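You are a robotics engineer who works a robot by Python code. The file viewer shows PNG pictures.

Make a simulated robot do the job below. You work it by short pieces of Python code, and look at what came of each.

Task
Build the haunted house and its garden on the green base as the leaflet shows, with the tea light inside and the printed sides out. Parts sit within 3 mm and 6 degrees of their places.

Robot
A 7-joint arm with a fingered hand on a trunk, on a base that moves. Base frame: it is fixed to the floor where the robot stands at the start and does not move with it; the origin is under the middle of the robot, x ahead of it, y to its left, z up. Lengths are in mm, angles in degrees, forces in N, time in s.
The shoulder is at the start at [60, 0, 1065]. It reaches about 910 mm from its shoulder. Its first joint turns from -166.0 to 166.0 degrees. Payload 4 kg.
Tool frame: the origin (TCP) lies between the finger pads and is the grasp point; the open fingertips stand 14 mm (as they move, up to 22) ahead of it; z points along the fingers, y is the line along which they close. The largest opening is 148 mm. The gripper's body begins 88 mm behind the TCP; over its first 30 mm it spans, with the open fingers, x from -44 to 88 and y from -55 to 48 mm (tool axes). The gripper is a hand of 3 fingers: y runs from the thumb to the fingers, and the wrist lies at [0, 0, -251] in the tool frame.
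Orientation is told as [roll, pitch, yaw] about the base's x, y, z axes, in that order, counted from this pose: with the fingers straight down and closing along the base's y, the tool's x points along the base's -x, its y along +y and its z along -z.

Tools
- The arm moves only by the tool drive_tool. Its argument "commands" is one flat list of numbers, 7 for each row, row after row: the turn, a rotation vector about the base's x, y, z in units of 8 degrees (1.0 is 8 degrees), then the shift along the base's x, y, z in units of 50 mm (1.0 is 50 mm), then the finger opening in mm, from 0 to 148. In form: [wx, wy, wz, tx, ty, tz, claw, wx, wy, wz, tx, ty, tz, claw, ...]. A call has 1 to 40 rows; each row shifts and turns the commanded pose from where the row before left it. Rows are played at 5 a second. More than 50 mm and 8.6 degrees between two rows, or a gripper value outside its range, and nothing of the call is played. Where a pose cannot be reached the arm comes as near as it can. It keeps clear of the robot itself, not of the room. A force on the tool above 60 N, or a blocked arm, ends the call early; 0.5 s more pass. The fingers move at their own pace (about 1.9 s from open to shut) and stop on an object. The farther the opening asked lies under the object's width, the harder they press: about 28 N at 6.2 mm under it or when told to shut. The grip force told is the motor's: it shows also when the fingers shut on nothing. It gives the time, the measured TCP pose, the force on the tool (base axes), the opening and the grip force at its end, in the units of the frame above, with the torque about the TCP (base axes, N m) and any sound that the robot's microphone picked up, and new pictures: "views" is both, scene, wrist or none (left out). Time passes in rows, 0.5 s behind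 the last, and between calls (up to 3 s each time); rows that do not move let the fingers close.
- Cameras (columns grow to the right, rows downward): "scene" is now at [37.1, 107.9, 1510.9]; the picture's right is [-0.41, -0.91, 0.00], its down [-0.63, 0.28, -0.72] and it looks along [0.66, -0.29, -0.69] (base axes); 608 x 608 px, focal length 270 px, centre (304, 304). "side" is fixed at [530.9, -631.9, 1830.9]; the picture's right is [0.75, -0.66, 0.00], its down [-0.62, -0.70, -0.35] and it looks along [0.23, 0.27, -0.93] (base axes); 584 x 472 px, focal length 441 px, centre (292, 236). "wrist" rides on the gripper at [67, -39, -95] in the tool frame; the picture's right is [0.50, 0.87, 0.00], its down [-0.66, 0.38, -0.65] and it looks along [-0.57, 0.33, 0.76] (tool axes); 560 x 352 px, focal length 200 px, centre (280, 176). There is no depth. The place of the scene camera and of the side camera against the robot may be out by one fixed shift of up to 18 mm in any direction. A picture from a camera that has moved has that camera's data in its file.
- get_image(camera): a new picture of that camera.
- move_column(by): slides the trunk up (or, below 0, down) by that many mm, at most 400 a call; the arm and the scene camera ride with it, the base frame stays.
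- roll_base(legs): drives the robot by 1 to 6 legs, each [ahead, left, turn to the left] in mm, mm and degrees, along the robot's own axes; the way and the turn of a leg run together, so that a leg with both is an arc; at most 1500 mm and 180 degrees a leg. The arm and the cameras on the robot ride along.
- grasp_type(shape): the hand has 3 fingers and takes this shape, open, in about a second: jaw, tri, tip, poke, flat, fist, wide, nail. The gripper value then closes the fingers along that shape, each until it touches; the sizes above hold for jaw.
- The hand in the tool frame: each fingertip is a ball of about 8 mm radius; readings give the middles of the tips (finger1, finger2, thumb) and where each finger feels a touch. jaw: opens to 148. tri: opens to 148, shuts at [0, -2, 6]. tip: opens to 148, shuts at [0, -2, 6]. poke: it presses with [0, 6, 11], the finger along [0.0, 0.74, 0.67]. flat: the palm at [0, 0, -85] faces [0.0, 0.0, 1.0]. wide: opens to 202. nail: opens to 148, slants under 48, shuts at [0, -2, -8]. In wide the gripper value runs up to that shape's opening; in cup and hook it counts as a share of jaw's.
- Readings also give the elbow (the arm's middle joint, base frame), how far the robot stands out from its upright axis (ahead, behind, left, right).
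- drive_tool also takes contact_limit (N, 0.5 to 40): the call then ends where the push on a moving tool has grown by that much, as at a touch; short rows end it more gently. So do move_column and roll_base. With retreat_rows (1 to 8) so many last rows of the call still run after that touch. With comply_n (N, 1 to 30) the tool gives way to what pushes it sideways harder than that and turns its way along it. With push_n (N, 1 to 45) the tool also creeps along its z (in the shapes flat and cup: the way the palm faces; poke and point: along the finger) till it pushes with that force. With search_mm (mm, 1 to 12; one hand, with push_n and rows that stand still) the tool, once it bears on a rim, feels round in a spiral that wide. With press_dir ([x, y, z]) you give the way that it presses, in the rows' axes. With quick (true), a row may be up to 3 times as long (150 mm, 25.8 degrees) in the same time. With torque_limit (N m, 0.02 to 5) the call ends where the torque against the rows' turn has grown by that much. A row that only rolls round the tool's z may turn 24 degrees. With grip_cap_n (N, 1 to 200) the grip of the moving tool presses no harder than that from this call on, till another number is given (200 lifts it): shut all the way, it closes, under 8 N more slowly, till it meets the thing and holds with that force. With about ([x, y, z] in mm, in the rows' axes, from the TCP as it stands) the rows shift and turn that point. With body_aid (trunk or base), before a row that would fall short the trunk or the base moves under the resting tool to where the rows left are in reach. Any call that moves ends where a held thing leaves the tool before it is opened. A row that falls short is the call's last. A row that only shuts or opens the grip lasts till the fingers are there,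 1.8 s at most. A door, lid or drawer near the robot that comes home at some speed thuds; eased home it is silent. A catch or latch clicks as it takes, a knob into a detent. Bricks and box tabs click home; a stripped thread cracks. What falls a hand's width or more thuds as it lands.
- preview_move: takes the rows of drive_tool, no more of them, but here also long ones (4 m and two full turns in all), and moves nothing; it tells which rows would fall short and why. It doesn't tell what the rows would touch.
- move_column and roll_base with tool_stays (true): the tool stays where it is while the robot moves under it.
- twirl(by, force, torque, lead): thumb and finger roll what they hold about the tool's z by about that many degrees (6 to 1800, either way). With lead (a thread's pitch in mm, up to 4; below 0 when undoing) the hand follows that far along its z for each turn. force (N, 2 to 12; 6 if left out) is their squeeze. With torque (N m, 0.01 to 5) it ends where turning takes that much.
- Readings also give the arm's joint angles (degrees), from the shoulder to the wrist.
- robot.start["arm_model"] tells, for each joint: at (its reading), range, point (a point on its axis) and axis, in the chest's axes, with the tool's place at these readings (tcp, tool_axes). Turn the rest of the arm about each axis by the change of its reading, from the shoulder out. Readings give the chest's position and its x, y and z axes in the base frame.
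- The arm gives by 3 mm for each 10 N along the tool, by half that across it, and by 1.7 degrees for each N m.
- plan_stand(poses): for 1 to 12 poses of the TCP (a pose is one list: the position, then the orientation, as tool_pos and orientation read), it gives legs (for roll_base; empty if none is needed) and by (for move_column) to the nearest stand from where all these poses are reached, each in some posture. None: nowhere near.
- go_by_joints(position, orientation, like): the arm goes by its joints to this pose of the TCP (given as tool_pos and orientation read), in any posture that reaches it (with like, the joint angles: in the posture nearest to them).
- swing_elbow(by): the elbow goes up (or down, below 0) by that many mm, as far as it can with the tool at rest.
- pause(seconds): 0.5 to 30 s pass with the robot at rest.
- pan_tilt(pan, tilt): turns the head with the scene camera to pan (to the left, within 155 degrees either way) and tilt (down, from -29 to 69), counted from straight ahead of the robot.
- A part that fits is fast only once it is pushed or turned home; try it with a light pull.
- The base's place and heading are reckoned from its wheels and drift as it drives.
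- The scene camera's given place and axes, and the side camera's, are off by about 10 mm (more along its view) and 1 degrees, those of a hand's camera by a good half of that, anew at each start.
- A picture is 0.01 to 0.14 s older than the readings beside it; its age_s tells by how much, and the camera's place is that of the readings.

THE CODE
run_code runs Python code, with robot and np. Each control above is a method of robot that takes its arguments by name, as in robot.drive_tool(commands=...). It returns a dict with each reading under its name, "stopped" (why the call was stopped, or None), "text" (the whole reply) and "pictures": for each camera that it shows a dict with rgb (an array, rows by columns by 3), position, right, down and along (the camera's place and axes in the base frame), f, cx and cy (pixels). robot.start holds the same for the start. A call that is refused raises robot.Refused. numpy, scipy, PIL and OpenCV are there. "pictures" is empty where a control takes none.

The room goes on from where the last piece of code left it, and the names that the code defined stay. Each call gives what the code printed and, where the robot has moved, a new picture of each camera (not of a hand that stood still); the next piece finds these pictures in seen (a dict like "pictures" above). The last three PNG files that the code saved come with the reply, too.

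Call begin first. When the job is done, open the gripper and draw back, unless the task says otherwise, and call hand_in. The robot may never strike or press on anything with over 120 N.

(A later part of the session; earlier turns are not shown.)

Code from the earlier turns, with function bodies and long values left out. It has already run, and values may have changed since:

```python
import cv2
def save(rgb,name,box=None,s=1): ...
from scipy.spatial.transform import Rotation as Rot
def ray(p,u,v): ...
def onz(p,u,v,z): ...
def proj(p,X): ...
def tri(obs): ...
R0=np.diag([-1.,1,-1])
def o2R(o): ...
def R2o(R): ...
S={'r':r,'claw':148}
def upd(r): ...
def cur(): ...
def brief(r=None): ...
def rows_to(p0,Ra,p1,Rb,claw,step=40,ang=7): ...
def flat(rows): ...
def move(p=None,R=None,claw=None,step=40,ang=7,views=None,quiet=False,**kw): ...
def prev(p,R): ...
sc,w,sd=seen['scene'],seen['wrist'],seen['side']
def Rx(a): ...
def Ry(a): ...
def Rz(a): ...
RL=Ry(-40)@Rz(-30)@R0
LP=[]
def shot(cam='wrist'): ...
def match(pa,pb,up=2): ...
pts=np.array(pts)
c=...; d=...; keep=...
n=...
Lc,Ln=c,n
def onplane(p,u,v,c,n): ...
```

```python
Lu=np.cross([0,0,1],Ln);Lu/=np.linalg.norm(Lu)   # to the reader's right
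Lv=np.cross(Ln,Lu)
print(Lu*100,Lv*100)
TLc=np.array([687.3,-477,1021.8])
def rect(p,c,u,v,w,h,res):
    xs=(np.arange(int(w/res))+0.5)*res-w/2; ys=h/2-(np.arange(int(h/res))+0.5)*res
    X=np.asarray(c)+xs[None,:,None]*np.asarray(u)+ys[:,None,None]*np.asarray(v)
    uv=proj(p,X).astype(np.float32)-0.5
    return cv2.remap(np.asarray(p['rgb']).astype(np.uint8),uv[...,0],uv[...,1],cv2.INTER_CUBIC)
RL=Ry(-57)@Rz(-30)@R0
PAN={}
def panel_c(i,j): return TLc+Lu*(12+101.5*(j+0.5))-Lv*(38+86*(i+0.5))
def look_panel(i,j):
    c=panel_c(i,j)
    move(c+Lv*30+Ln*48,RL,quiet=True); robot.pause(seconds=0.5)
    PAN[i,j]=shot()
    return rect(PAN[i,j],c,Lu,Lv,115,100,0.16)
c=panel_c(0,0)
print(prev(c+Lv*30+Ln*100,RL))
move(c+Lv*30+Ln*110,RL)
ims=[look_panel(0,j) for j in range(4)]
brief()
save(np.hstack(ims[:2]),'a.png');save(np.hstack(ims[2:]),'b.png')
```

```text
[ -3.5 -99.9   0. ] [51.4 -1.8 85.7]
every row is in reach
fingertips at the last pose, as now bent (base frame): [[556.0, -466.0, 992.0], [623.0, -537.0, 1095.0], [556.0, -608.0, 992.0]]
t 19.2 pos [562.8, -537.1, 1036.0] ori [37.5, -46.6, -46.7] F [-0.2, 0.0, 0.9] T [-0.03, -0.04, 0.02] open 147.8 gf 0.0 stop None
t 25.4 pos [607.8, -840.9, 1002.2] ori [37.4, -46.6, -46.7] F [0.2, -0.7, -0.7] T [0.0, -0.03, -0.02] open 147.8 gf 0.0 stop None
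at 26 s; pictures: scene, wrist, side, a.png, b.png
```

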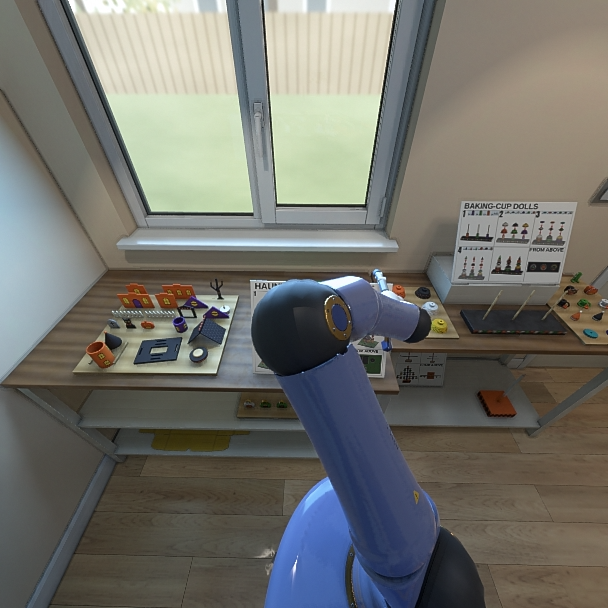

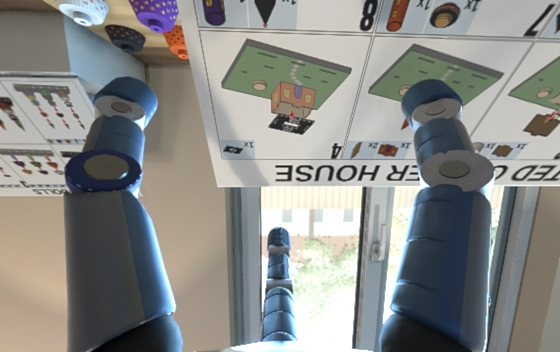

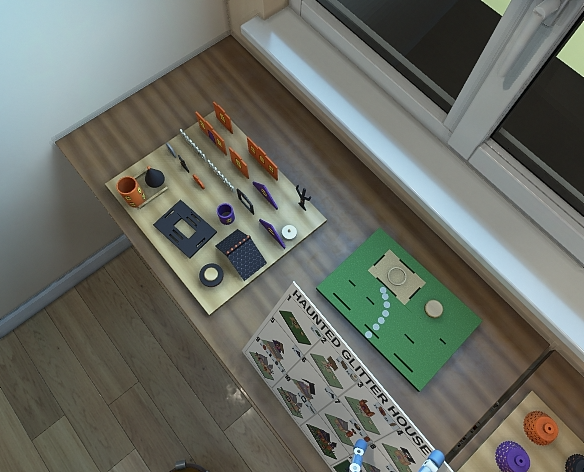

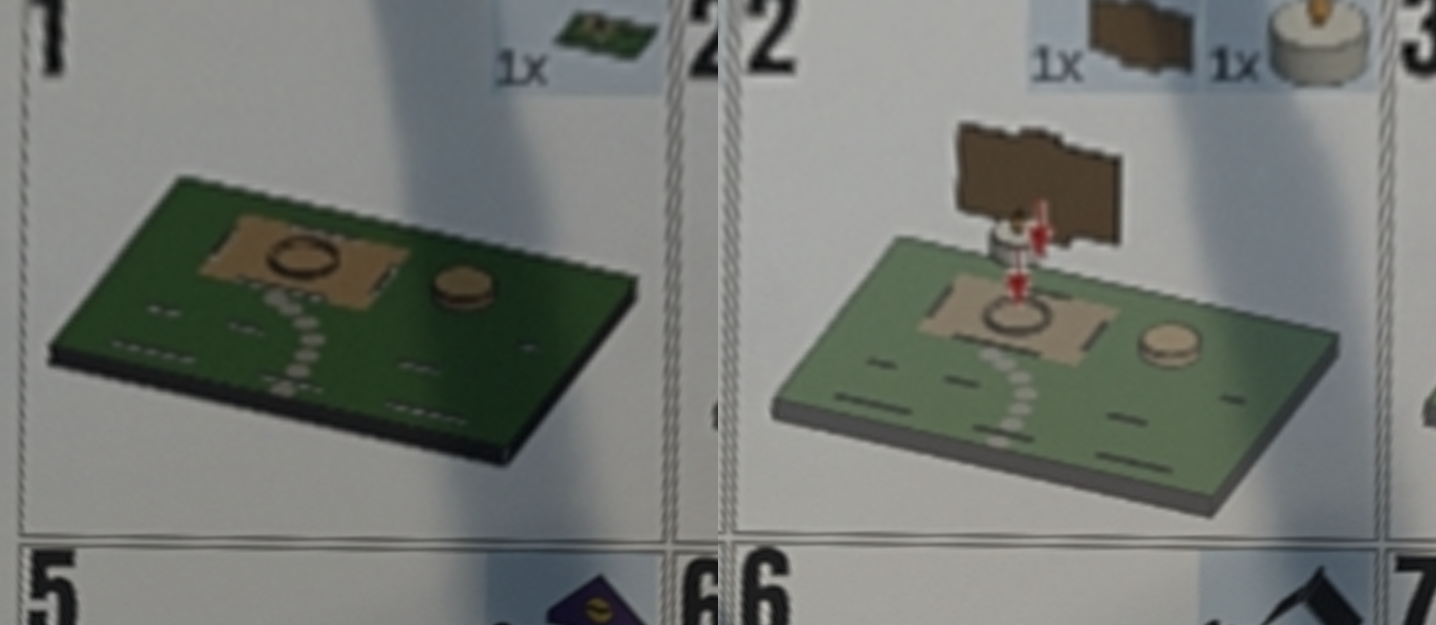

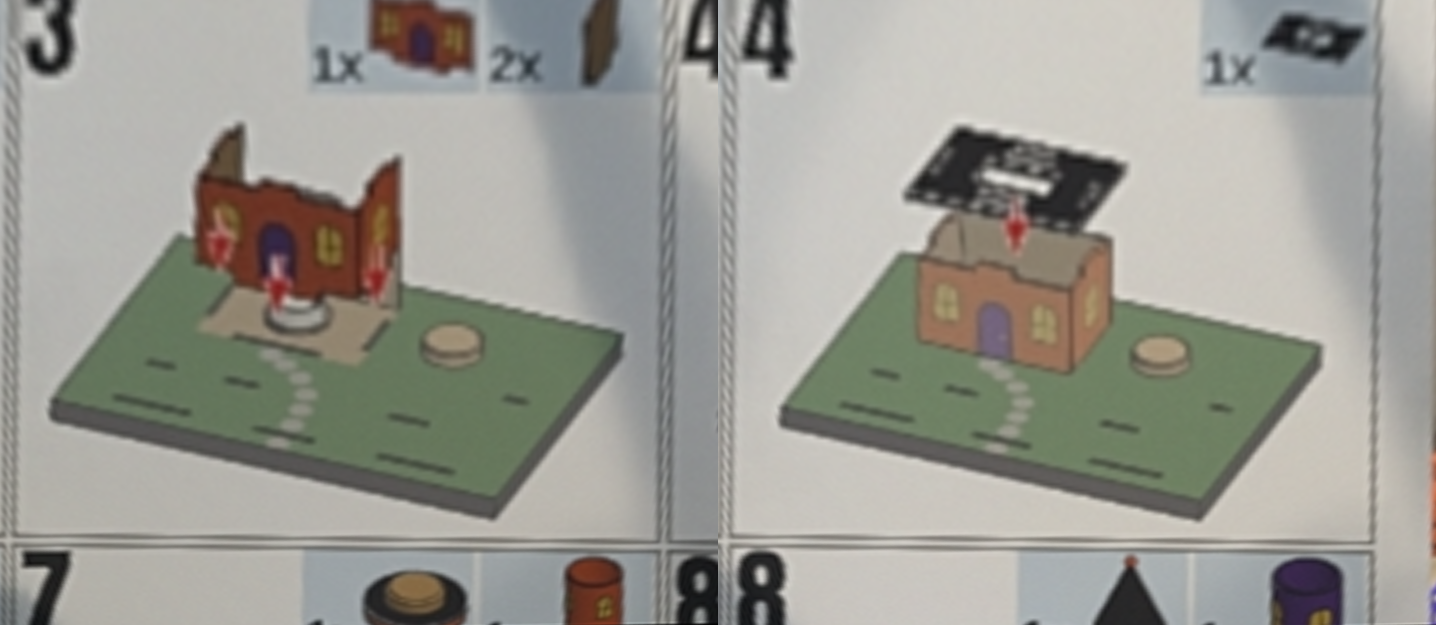

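```python
def panel_c(i,j): return TLc+Lu*(12+102*(j+0.5))-Lv*(28+90*(i+0.5))
def look_panel(i,j,d=38):
    c=panel_c(i,j)
    move(c+Lv*32+Ln*d,RL,quiet=True); robot.pause(seconds=0.5)
    PAN[i,j]=shot()
    return rect(PAN[i,j],c,Lu,Lv,115,104,0.16)
ims=[look_panel(1,j) for j in (3,2,1,0)][::-1]
brief()
save(np.hstack(ims[:2]),'a.png');save(np.hstack(ims[2:]),'b.png')
```

```text
t 31.7 pos [585.6, -537.9, 928.5] ori [37.5, -46.8, -46.6] F [-0.3, 0.6, 1.3] T [0.0, -0.02, -0.03] open 147.8 gf 0.1 stop None
at 32 s; pictures: scene, wrist, side, a.png, b.png
```

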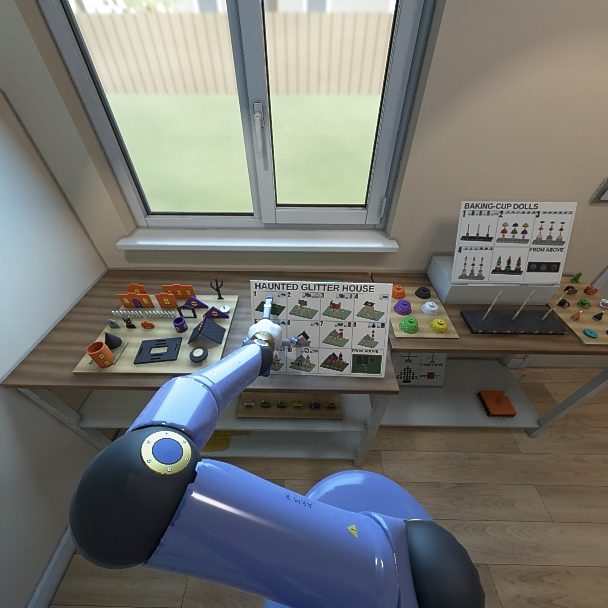

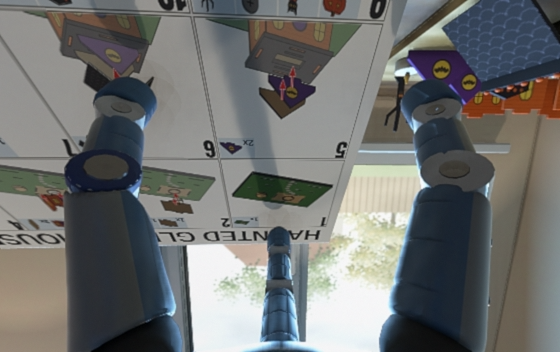

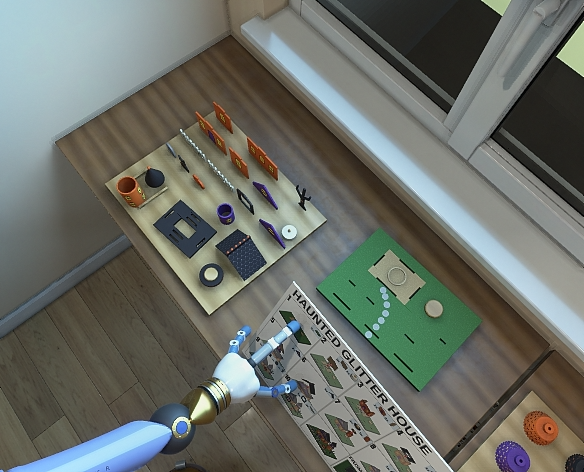

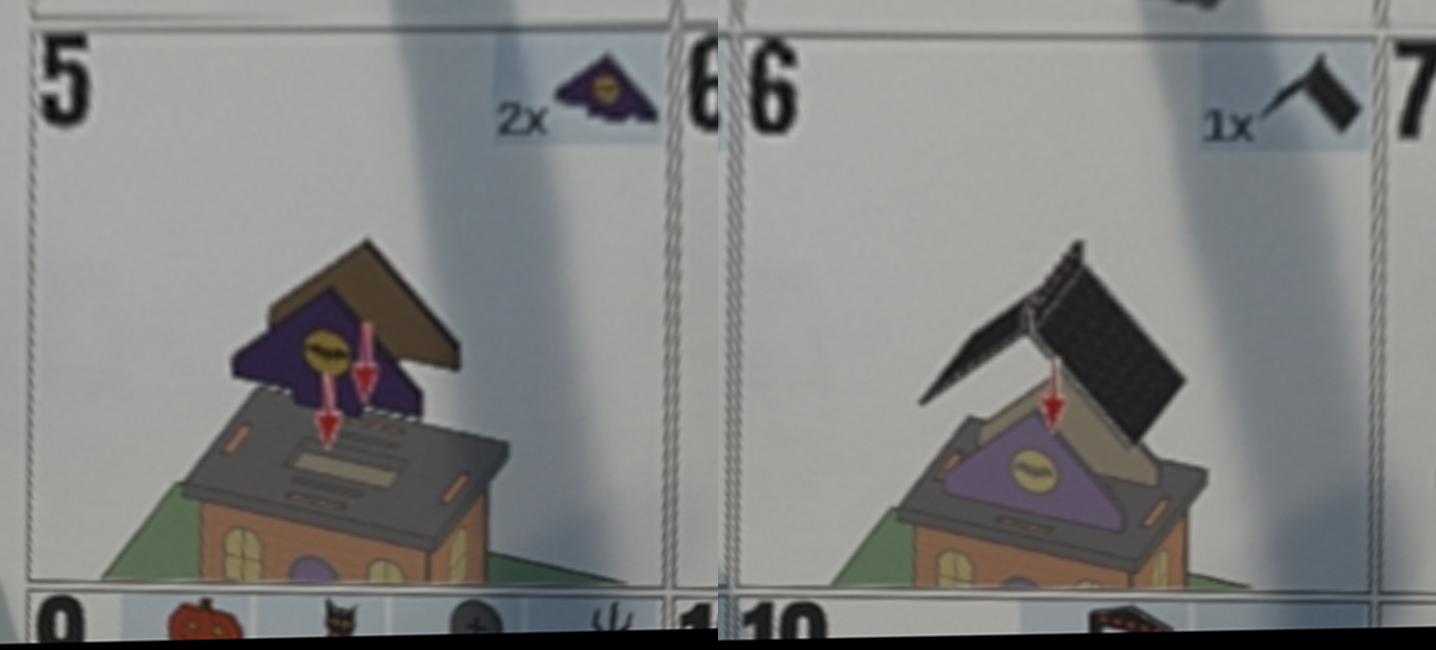

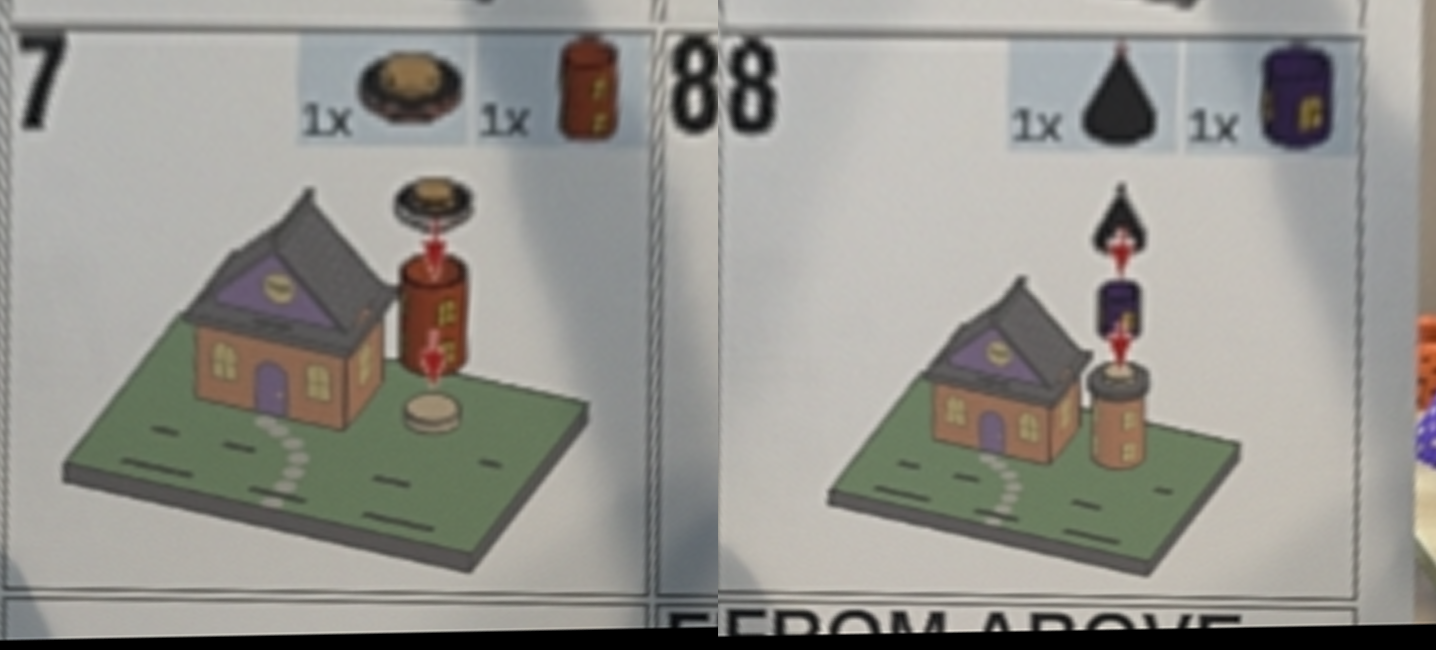

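```python
print(prev(panel_c(2,0)+Lv*32+Ln*38,RL))
ims=[look_panel(2,j) for j in (0,1,2,3)]
brief()
save(np.hstack(ims[:2]),'a.png');save(np.hstack(ims[2:]),'b.png')
```

```text
every row is in reach
fingertips at the last pose, as now bent (base frame): [[522.0, -463.0, 814.0], [588.0, -534.0, 917.0], [522.0, -605.0, 814.0]]
t 37.7 pos [526.0, -839.7, 852.2] ori [37.7, -46.8, -46.7] F [-0.2, -0.5, -0.5] T [0.02, 0.0, -0.02] open 147.8 gf 0.0 stop None
at 38 s; pictures: scene, wrist, side, a.png, b.png
```

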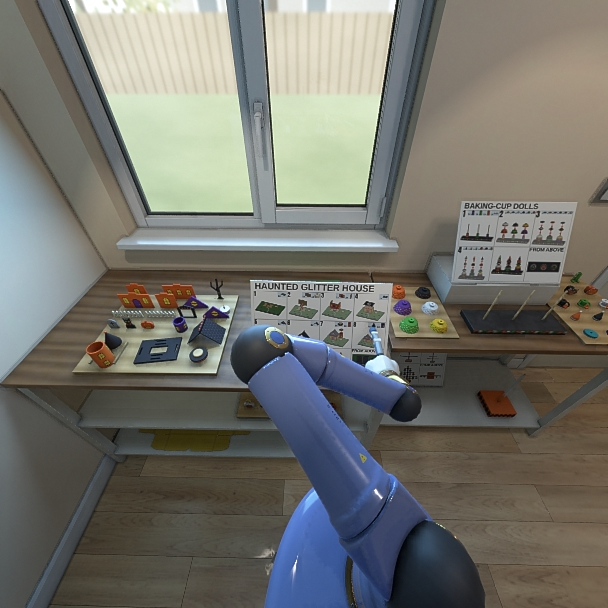

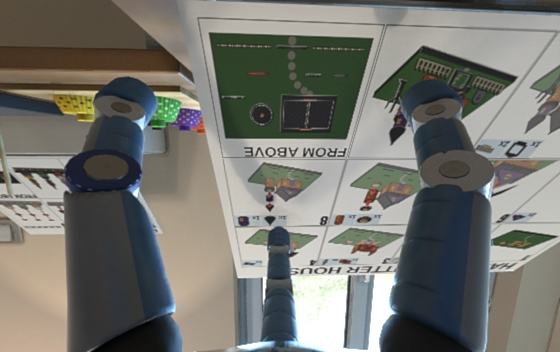

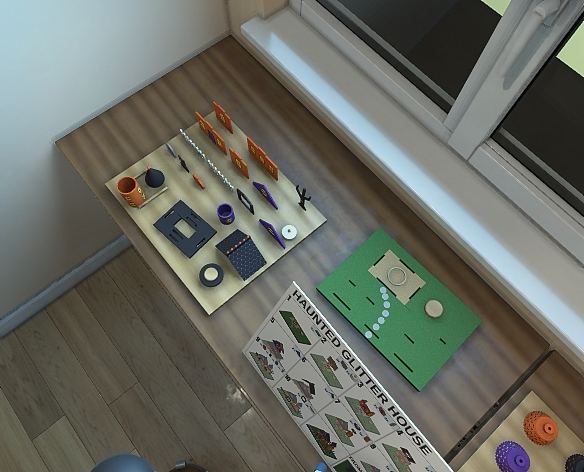

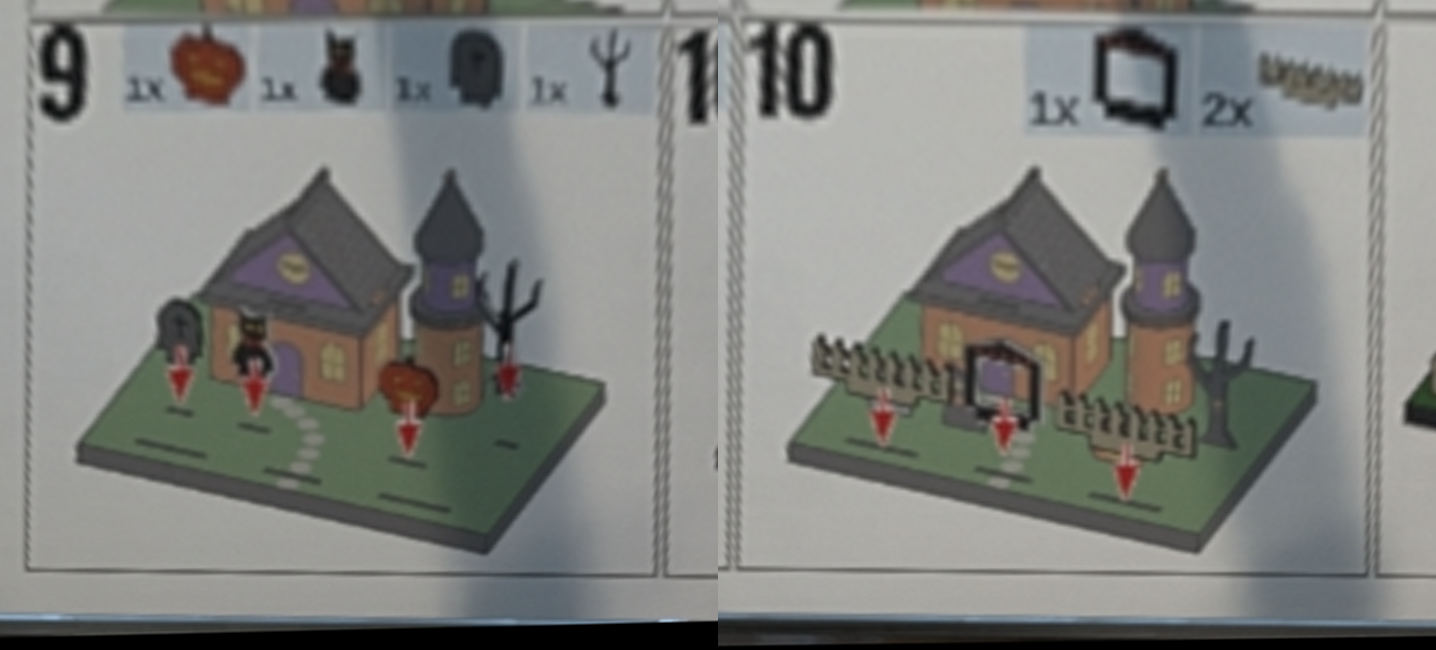

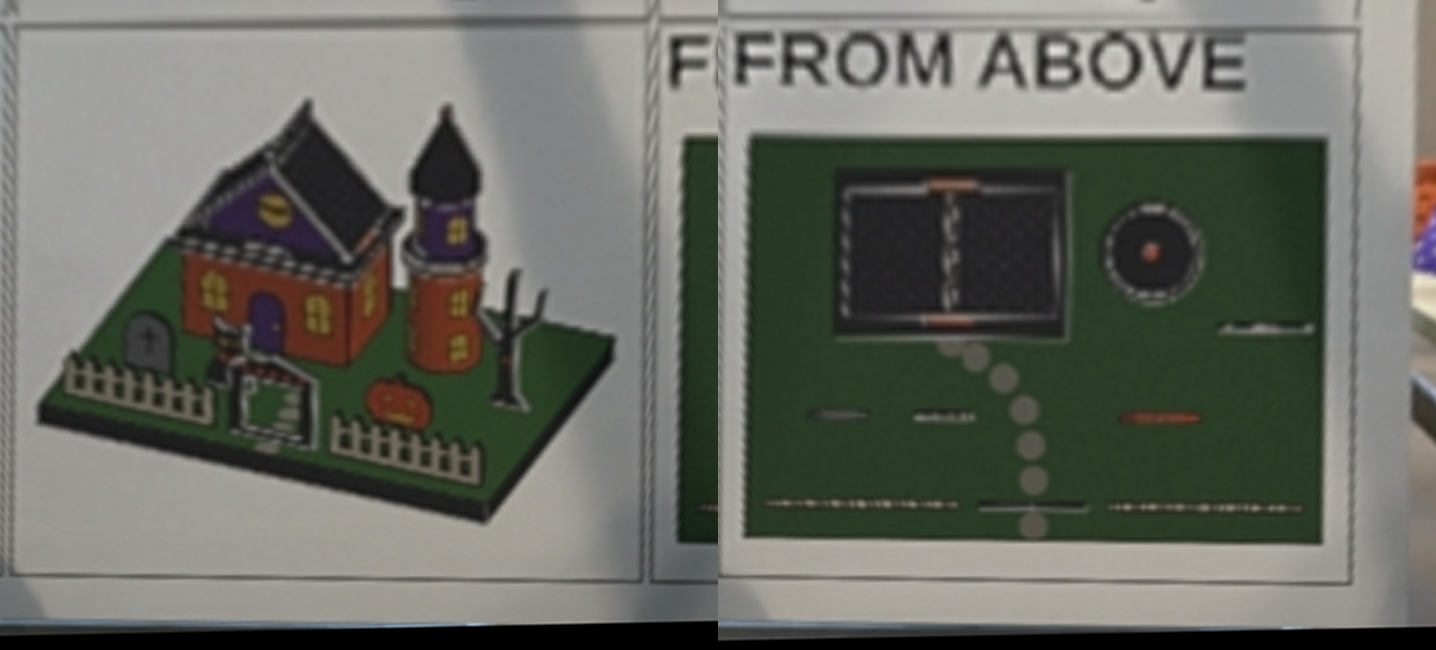

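```python
AM=robot.start['arm_model']
def fk(q,chest=None,axes=None):
    r=S['r']
    chest=np.array(r['chest position'] if chest is None else chest,float); A=np.array(r['chest axes'] if axes is None else axes,float).T
    pts=np.array(AM['point']+[AM['tcp']],float); ax=np.array(AM['axis'],float); T=np.array(AM['tool_axes'],float).T
    for i in range(7):
        Rr=Rot.from_rotvec(ax[i]/np.linalg.norm(ax[i])*np.radians(q[i]-AM['at'][i])).as_matrix()
        pts[i+1:]=(pts[i+1:]-pts[i])@Rr.T+pts[i]; ax[i+1:]=ax[i+1:]@Rr.T; T=Rr@T
    return pts@A.T+chest,A@T
pp,T=fk(S['r']['joint angles']);print(pp,R2o(T));print(S['r']['text'])
p,_=cur()
move(p+Ln*100)
move([420,-800,1050],Ry(-20)@Rz(-30)@R0)
move([380,-800,1080],Rz(-30)@R0)
print(S['r']['text'])
```

```text
[[  57.  -781.3  901.3]
 [  57.  -781.2 1063.2]
 [ 121.5 -712.8 1100.1]
 [ 299.8 -571.  1170.6]
 [ 329.6 -656.7 1108.8]
 [ 315.7 -839.7  987.6]
 [ 374.5 -839.8  949.7]
 [ 526.4 -840.   851.8]] [ 37.6 -46.9 -46.6]
t: 37.7
tool_pos: [526.0, -839.7, 852.2]
orientation: [37.7, -46.8, -46.7]
force: [-0.2, -0.5, -0.5]
torque: [0.02, 0.0, -0.02]
opening: 147.8
finger_force: 0.0
shape: jaw
fingertips: [[71.4, 40.6, 6.2], [-71.9, 41.0, 5.3], [0.5, -82.3, 6.6]]
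joint angles: [133.1, -68.5, 117.7, 143.6, -21.1, -75.7, -1.1]
elbow: [300.7, -571.2, 1173.2]
joints allow a turn about the tool's z of: [200.0, -180.0]
trunk travel left (down, up): [-500.0, 90.0]
robot x, y, heading: [-1.4, -780.8, -0.3]
stands out: [590.0, 285.0, 330.0, 292.0]
chest position: [-3.0, -780.9, 1063.0]
chest axes: [[1.0, -0.0046, 0.0], [0.0046, 1.0, -0.0005], [0.0, 0.0005, 1.0]]
head pan, tilt: [-0.1, 42.0]
t 38.9 pos [511.4, -839.3, 861.5] ori [37.7, -46.8, -46.8] F [0.0, 0.2, 0.2] T [-0.02, -0.02, -0.03] open 147.8 gf 0.1 stop None
t 39.3 pos [511.0, -840.2, 863.5] ori [37.1, -46.4, -46.5] F [-0.1, -0.6, 0.5] T [0.0, -0.06, -0.01] open 147.8 gf 0.1 stop None
t 39.9 pos [510.7, -839.5, 866.4] ori [36.0, -45.8, -45.6] F [1.2, 0.1, 0.1] T [0.04, 0.0, 0.01] open 147.8 gf 0.0 stop None
t: 39.9
tool_pos: [510.7, -839.5, 866.4]
orientation: [36.0, -45.8, -45.6]
force: [1.2, 0.1, 0.1]
torque: [0.04, 0.0, 0.01]
opening: 147.8
finger_force: 0.0
shape: jaw
fingertips: [[71.4, 40.6, 6.2], [-71.9, 41.0, 5.3], [0.5, -82.3, 6.6]]
joint angles: [131.1, -65.5, 114.2, 146.8, -25.8, -75.0, -0.8]
elbow: [288.6, -569.6, 1188.6]
out of reach, approached as far as the arm can: row 1 (row 1: joint 4 at its end (1 is at the shoulder); short by 26.0 mm and 5.0 degrees)
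joints allow a turn about the tool's z of: [210.0, -190.0]
trunk travel left (down, up): [-500.0, 90.0]
robot x, y, heading: [-1.4, -780.9, -0.3]
stands out: [576.0, 285.0, 329.0, 292.0]
chest position: [-2.9, -781.3, 1063.0]
chest axes: [[1.0, -0.0048, -0.0001], [0.0048, 1.0, -0.0001], [0.0001, 0.0001, 1.0]]
head pan, tilt: [-0.1, 42.0]
at 40 s; pictures: scene, wrist, side
```

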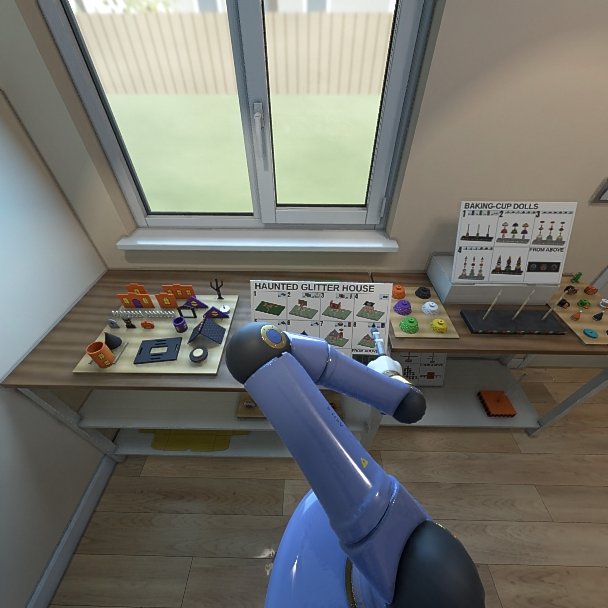

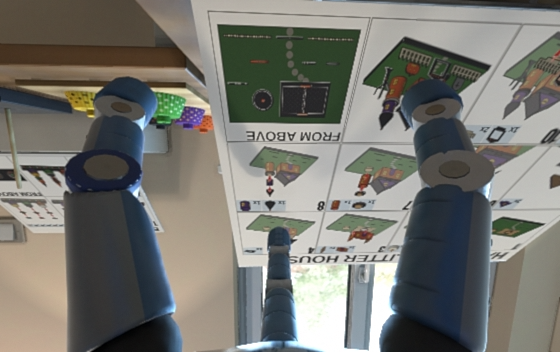

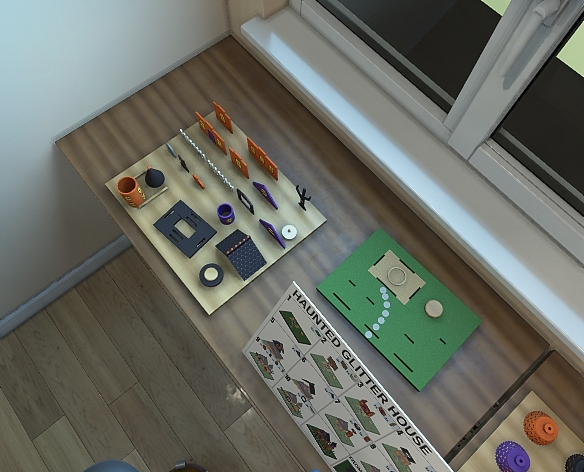

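```python
class Short(Exception): pass
def move(p=None,R=None,claw=None,step=40,ang=7,views=None,quiet=False,ok=False,**kw):
    p0,Ra=cur()
    if p is None: p=p0
    if R is None: R=Ra
    R=np.array(R,float)
    if R.shape==(3,): R=o2R(R)
    if claw is not None: S['claw']=claw
    rows=rows_to(p0,Ra,p,R,S['claw'],step,ang)
    for i in range(0,len(rows),40):
        a=dict(commands=flat(rows[i:i+40]),**kw)
        if views and i+40>=len(rows): a['views']=views
        r=upd(robot.drive_tool(**a))
        if 'out of reach' in r['text']:
            print(r['text']); raise Short()
        if r['stopped']: break
    if not quiet or r['stopped']: brief(r)
    if r['stopped'] and not ok: print(r['text']); raise Short()
    return r
print(prev([550,-840,1030],Ry(-40)@Rz(-30)@R0))
move([550,-840,1030],Ry(-40)@Rz(-30)@R0)
print(prev([430,-840,1060],Rz(-30)@R0))
move([430,-840,1060],Rz(-30)@R0)
print(S['r']['text'])
```

```text
every row is in reach
fingertips at the last pose, as now bent (base frame): [[523.0, -768.0, 1000.0], [617.0, -839.0, 1079.0], [523.0, -910.0, 999.0]]
t 42.1 pos [551.1, -838.6, 1029.3] ori [23.0, -34.0, -37.5] F [0.1, 0.5, 0.6] T [-0.02, 0.0, -0.03] open 147.8 gf 0.0 stop None
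every row is in reach
fingertips at the last pose, as now bent (base frame): [[388.0, -769.0, 1055.0], [511.0, -840.0, 1055.0], [388.0, -911.0, 1055.0]]
t 43.6 pos [428.5, -840.7, 1061.2] ori [0.0, -0.1, -29.9] F [0.7, -0.6, 1.3] T [0.04, -0.01, 0.03] open 147.8 gf 0.1 stop None
t: 43.6
tool_pos: [428.5, -840.7, 1061.2]
orientation: [0.0, -0.1, -29.9]
force: [0.7, -0.6, 1.3]
torque: [0.04, -0.01, 0.03]
opening: 147.8
finger_force: 0.1
shape: jaw
fingertips: [[71.4, 40.6, 6.2], [-71.9, 41.0, 5.3], [0.5, -82.3, 6.6]]
joint angles: [120.8, -45.3, 77.6, 107.4, -135.9, -86.2, 67.9]
elbow: [208.6, -598.2, 1309.2]
joints allow a turn about the tool's z of: [120.0, -260.0]
trunk travel left (down, up): [-500.0, 90.0]
robot x, y, heading: [-1.4, -780.9, -0.3]
stands out: [523.0, 285.0, 329.0, 292.0]
chest position: [-1.5, -781.3, 1064.6]
chest axes: [[1.0, -0.0048, -0.0001], [0.0048, 1.0, 0.0], [0.0001, 0.0, 1.0]]
head pan, tilt: [-0.1, 42.0]
at 44 s; pictures: scene, wrist, side
```

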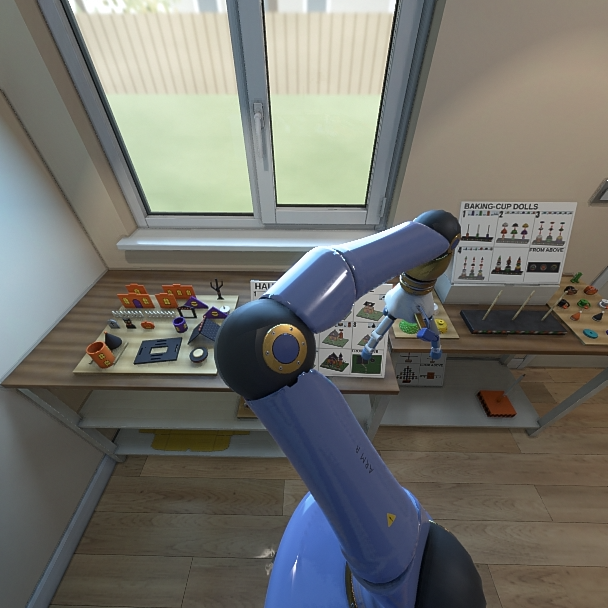

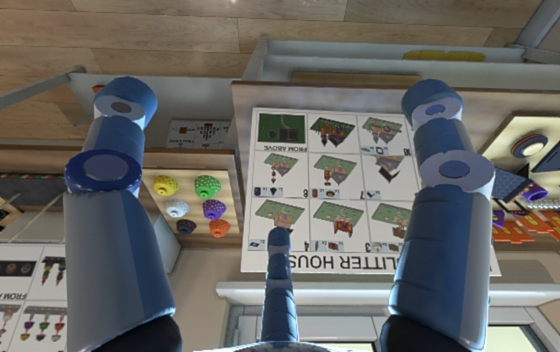

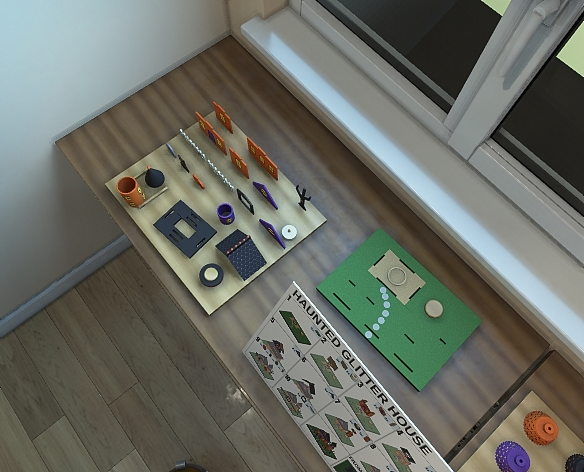

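```python
r=upd(robot.roll_base(legs=[[0,480,0]]));brief()
r=upd(robot.go_by_joints(position=[400,-300,1070],orientation=[0,0,-30],like=[0,0,0,110,0,70,-60]))
print(r['text'])
for sh in ('jaw','tri','tip','nail'):
    r=upd(robot.grasp_type(shape=sh))
    print(sh,r['opening'],r['fingertips'])
    for c in (100,60,40,25,12,4,0):
        r=upd(robot.drive_tool(commands=[0,0,0,0,0,0,c]))
        print('  ',c,r['opening'],r['finger_force'],r['fingertips'])
    save(shot()['rgb'],sh+'.png',None,1.5)
S['claw']=0
```

```text
t 47.1 pos [428.7, -364.8, 1061.2] ori [0.0, 0.1, -30.0] F [0.4, 0.3, 1.3] T [-0.03, -0.02, 0.0] open 147.8 gf 0.0 stop None
t: 51.2
tool_pos: [399.1, -300.3, 1069.4]
orientation: [-0.1, 0.2, -29.7]
force: [0.6, -0.7, -0.7]
torque: [0.0, -0.01, -0.01]
opening: 147.9
finger_force: 0.1
shape: jaw
fingertips: [[71.4, 40.6, 6.2], [-71.9, 41.0, 5.3], [0.5, -82.3, 6.6]]
joint angles: [7.0, -1.6, 8.2, 112.7, 0.4, 69.0, -59.6]
elbow: [86.2, -303.1, 1403.4]
trunk travel left (down, up): [-500.0, 90.0]
robot x, y, heading: [-5.6, -299.6, -0.6]
stands out: [493.0, 285.0, 329.0, 270.0]
chest position: [-1.5, -306.7, 1066.0]
chest axes: [[1.0, -0.0082, -0.0001], [0.0082, 1.0, 0.0], [0.0001, 0.0, 1.0]]
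head pan, tilt: [-0.1, 42.0]
jaw 147.9 [[71.4, 40.6, 6.2], [-71.9, 41.0, 5.3], [0.5, -82.3, 6.6]]
   100 99.6 0.0 [[49.2, 28.1, 5.6], [-49.6, 27.5, 6.2], [-1.3, -58.2, 6.2]]
   60 60.9 0.1 [[32.5, 19.4, 5.9], [-32.6, 19.0, 5.2], [-0.4, -38.8, 5.5]]
   40 39.2 0.0 [[23.4, 12.5, 5.4], [-22.2, 12.9, 5.0], [0.2, -26.8, 6.1]]
   25 22.4 0.1 [[6.9, 3.5, -0.2], [-6.7, 3.3, -0.1], [0.1, -10.2, 1.0]]
   12 11.8 0.1 [[9.1, 4.6, 3.9], [-9.0, 5.5, 4.0], [0.4, -12.0, 4.7]]
   4 6.4 12.0 [[6.0, 3.1, 4.2], [-5.1, 3.3, 2.0], [0.2, -6.9, 4.0]]
   0 0.1 28.2 [[5.4, 2.3, 5.6], [-5.1, 2.2, 5.9], [-0.8, -5.4, 5.9]]
tri 136.1 [[67.1, 39.3, 7.0], [-64.8, 36.9, 8.9], [-0.2, -75.5, 8.2]]
   100 100.1 0.1 [[50.3, 29.2, 5.7], [-50.9, 28.9, 5.9], [0.2, -57.1, 5.7]]
   60 59.9 0.0 [[32.4, 18.8, 6.1], [-31.4, 19.4, 6.4], [0.3, -37.5, 6.4]]
   40 41.0 0.2 [[24.8, 13.9, 5.6], [-23.6, 13.6, 6.0], [0.7, -28.1, 5.5]]
   25 23.0 0.1 [[14.6, 8.2, 5.1], [-15.7, 8.7, 5.4], [-0.5, -20.0, 5.4]]
   12 11.3 0.1 [[13.0, 7.0, 5.2], [-13.2, 7.8, 5.9], [0.2, -13.7, 6.3]]
   4 5.7 0.1 [[7.7, 5.4, 6.2], [-8.2, 4.7, 5.2], [0.8, -10.1, 5.2]]
   0 0.0 27.7 [[4.5, 3.7, 5.2], [-4.9, 3.5, 4.5], [-0.1, -4.2, 4.8]]
tip 141.2 [[67.3, 37.7, 7.5], [-66.8, 38.8, 8.4], [0.4, -78.5, 8.8]]
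   100 98.1 0.0 [[50.2, 28.0, 6.2], [-50.2, 27.0, 6.2], [0.9, -58.7, 6.2]]
   60 57.9 0.2 [[30.5, 17.0, 4.7], [-30.1, 17.0, 4.4], [0.1, -36.0, 6.9]]
   40 36.9 0.0 [[21.9, 11.3, 5.9], [-22.0, 11.3, 4.8], [0.4, -28.0, 6.1]]
   25 23.4 0.1 [[16.2, 8.6, 5.9], [-16.4, 9.0, 5.6], [-0.2, -19.6, 5.8]]
   12 13.4 0.1 [[11.5, 6.4, 5.4], [-12.0, 6.4, 6.3], [-0.1, -14.2, 6.2]]
   4 5.0 0.1 [[9.2, 5.0, 5.8], [-8.5, 5.1, 5.5], [-0.4, -9.7, 6.5]]
   0 0.0 27.9 [[5.3, 3.9, 6.3], [-4.7, 3.6, 5.4], [-0.9, -5.0, 4.9]]
nail 139.2 [[66.9, 39.2, 8.0], [-67.2, 39.5, 8.7], [0.0, -77.4, 8.4]]
   100 99.2 0.1 [[48.4, 27.8, 5.7], [-49.1, 27.7, 6.5], [0.6, -59.3, 5.7]]
   60 59.2 0.0 [[30.7, 18.5, -1.9], [-31.0, 16.4, -1.9], [0.3, -36.1, -1.5]]
   40 39.3 0.1 [[24.1, 13.8, -7.7], [-23.5, 13.7, -8.2], [-0.3, -27.9, -7.5]]
   25 24.4 0.1 [[17.1, 10.0, -9.5], [-16.8, 10.1, -9.5], [0.8, -20.5, -8.9]]
   12 11.3 0.2 [[12.1, 7.1, -9.4], [-11.9, 7.0, -7.6], [0.0, -14.0, -8.2]]
   4 4.9 0.1 [[8.7, 3.8, -8.6], [-8.1, 5.6, -8.3], [0.1, -10.1, -9.2]]
   0 0.2 27.4 [[6.6, 3.7, -7.9], [-5.6, 4.3, -8.0], [0.5, -6.1, -8.1]]
at 90 s; pictures: scene, wrist, side, tri.png, tip.png, nail.png
```

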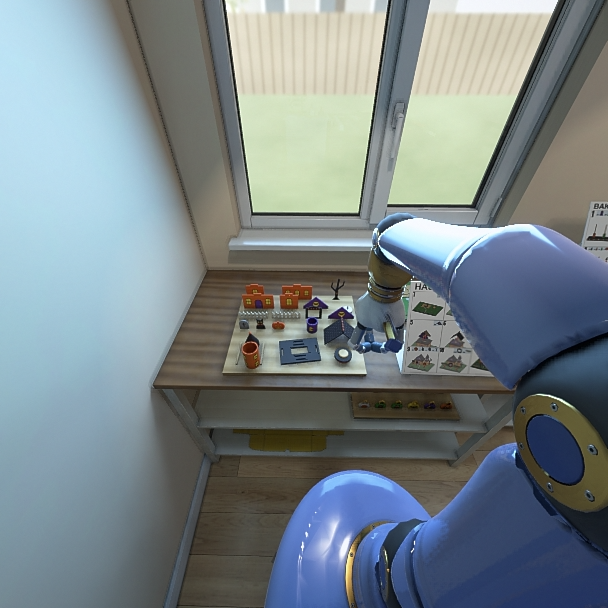

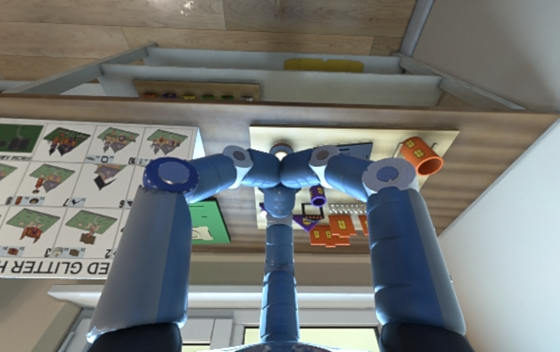

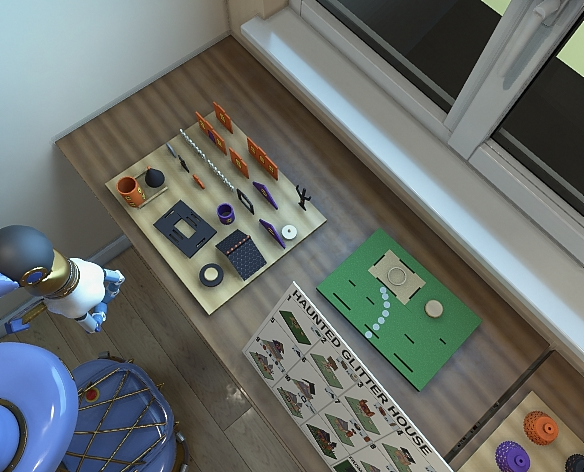

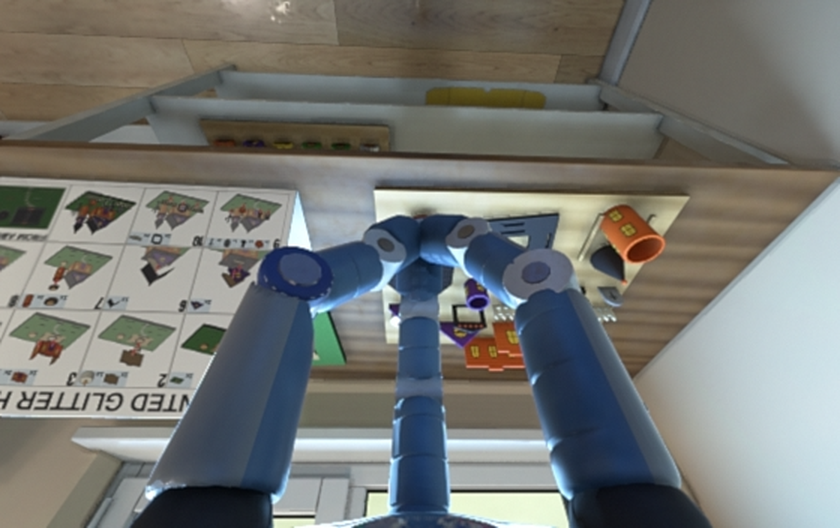

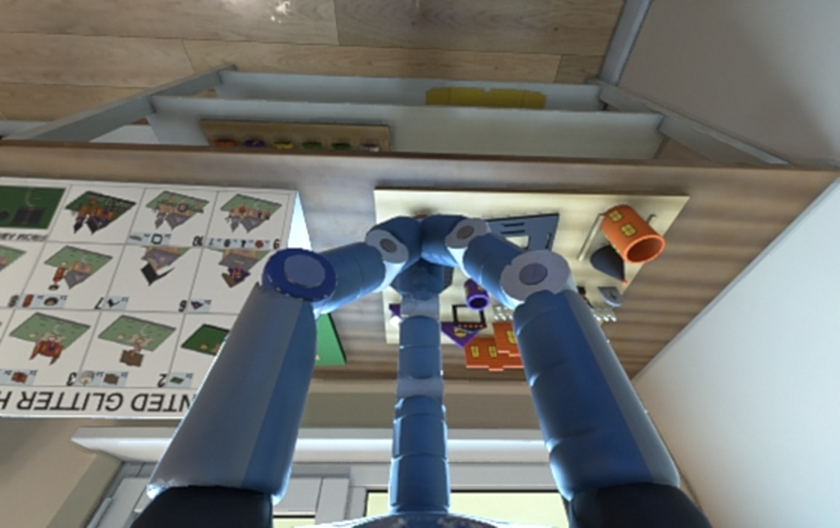

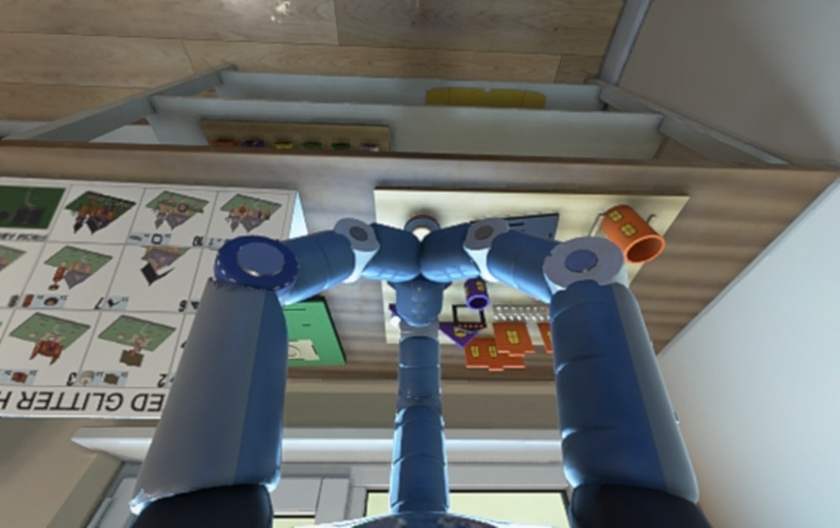

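```python
r=upd(robot.grasp_type(shape='tri'));S['claw']=148
move([400,-300,1070],Rz(-30)@R0); A=shot(); As=shot('scene')
move([300,-300,1030],Ry(25)@Rz(-30)@R0); B=shot()
print(S['r']['text'])
r=upd(robot.pan_tilt(pan=20,tilt=69)); C=r['pictures']['scene']
save(A['rgb'],'a.png',None,2);save(B['rgb'],'b.png',None,2);save(C['rgb'],'c.png',None,1.5)
```

```text
t 91.5 pos [401.1, -299.4, 1071.7] ori [0.0, 0.1, -30.4] F [-0.2, -0.1, 0.0] T [0.02, -0.01, 0.0] open 147.0 gf 0.1 stop None
t 92.7 pos [298.5, -299.5, 1028.9] ori [-13.3, 21.2, -32.4] F [0.1, 1.1, 0.2] T [-0.01, -0.04, 0.03] open 147.0 gf 0.0 stop None
t: 92.7
tool_pos: [298.5, -299.5, 1028.9]
orientation: [-13.3, 21.2, -32.4]
force: [0.1, 1.1, 0.2]
torque: [-0.01, -0.04, 0.03]
opening: 147.0
finger_force: 0.0
shape: tri
fingertips: [[70.4, 41.4, 6.1], [-70.4, 41.3, 5.9], [-0.2, -82.0, 6.6]]
joint angles: [6.4, 2.9, 8.4, 119.5, 0.0, 82.4, -58.5]
elbow: [110.2, -307.4, 1402.1]
joints allow a turn about the tool's z of: [230.0, -110.0]
trunk travel left (down, up): [-500.0, 90.0]
robot x, y, heading: [-5.6, -299.6, -0.6]
stands out: [457.0, 285.0, 329.0, 270.0]
chest position: [-1.6, -306.6, 1066.0]
chest axes: [[1.0, -0.0082, 0.0], [0.0082, 1.0, -0.0001], [0.0, 0.0001, 1.0]]
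head pan, tilt: [-0.1, 42.0]
at 94 s; pictures: scene, wrist, side, a.png, b.png, c.png
```

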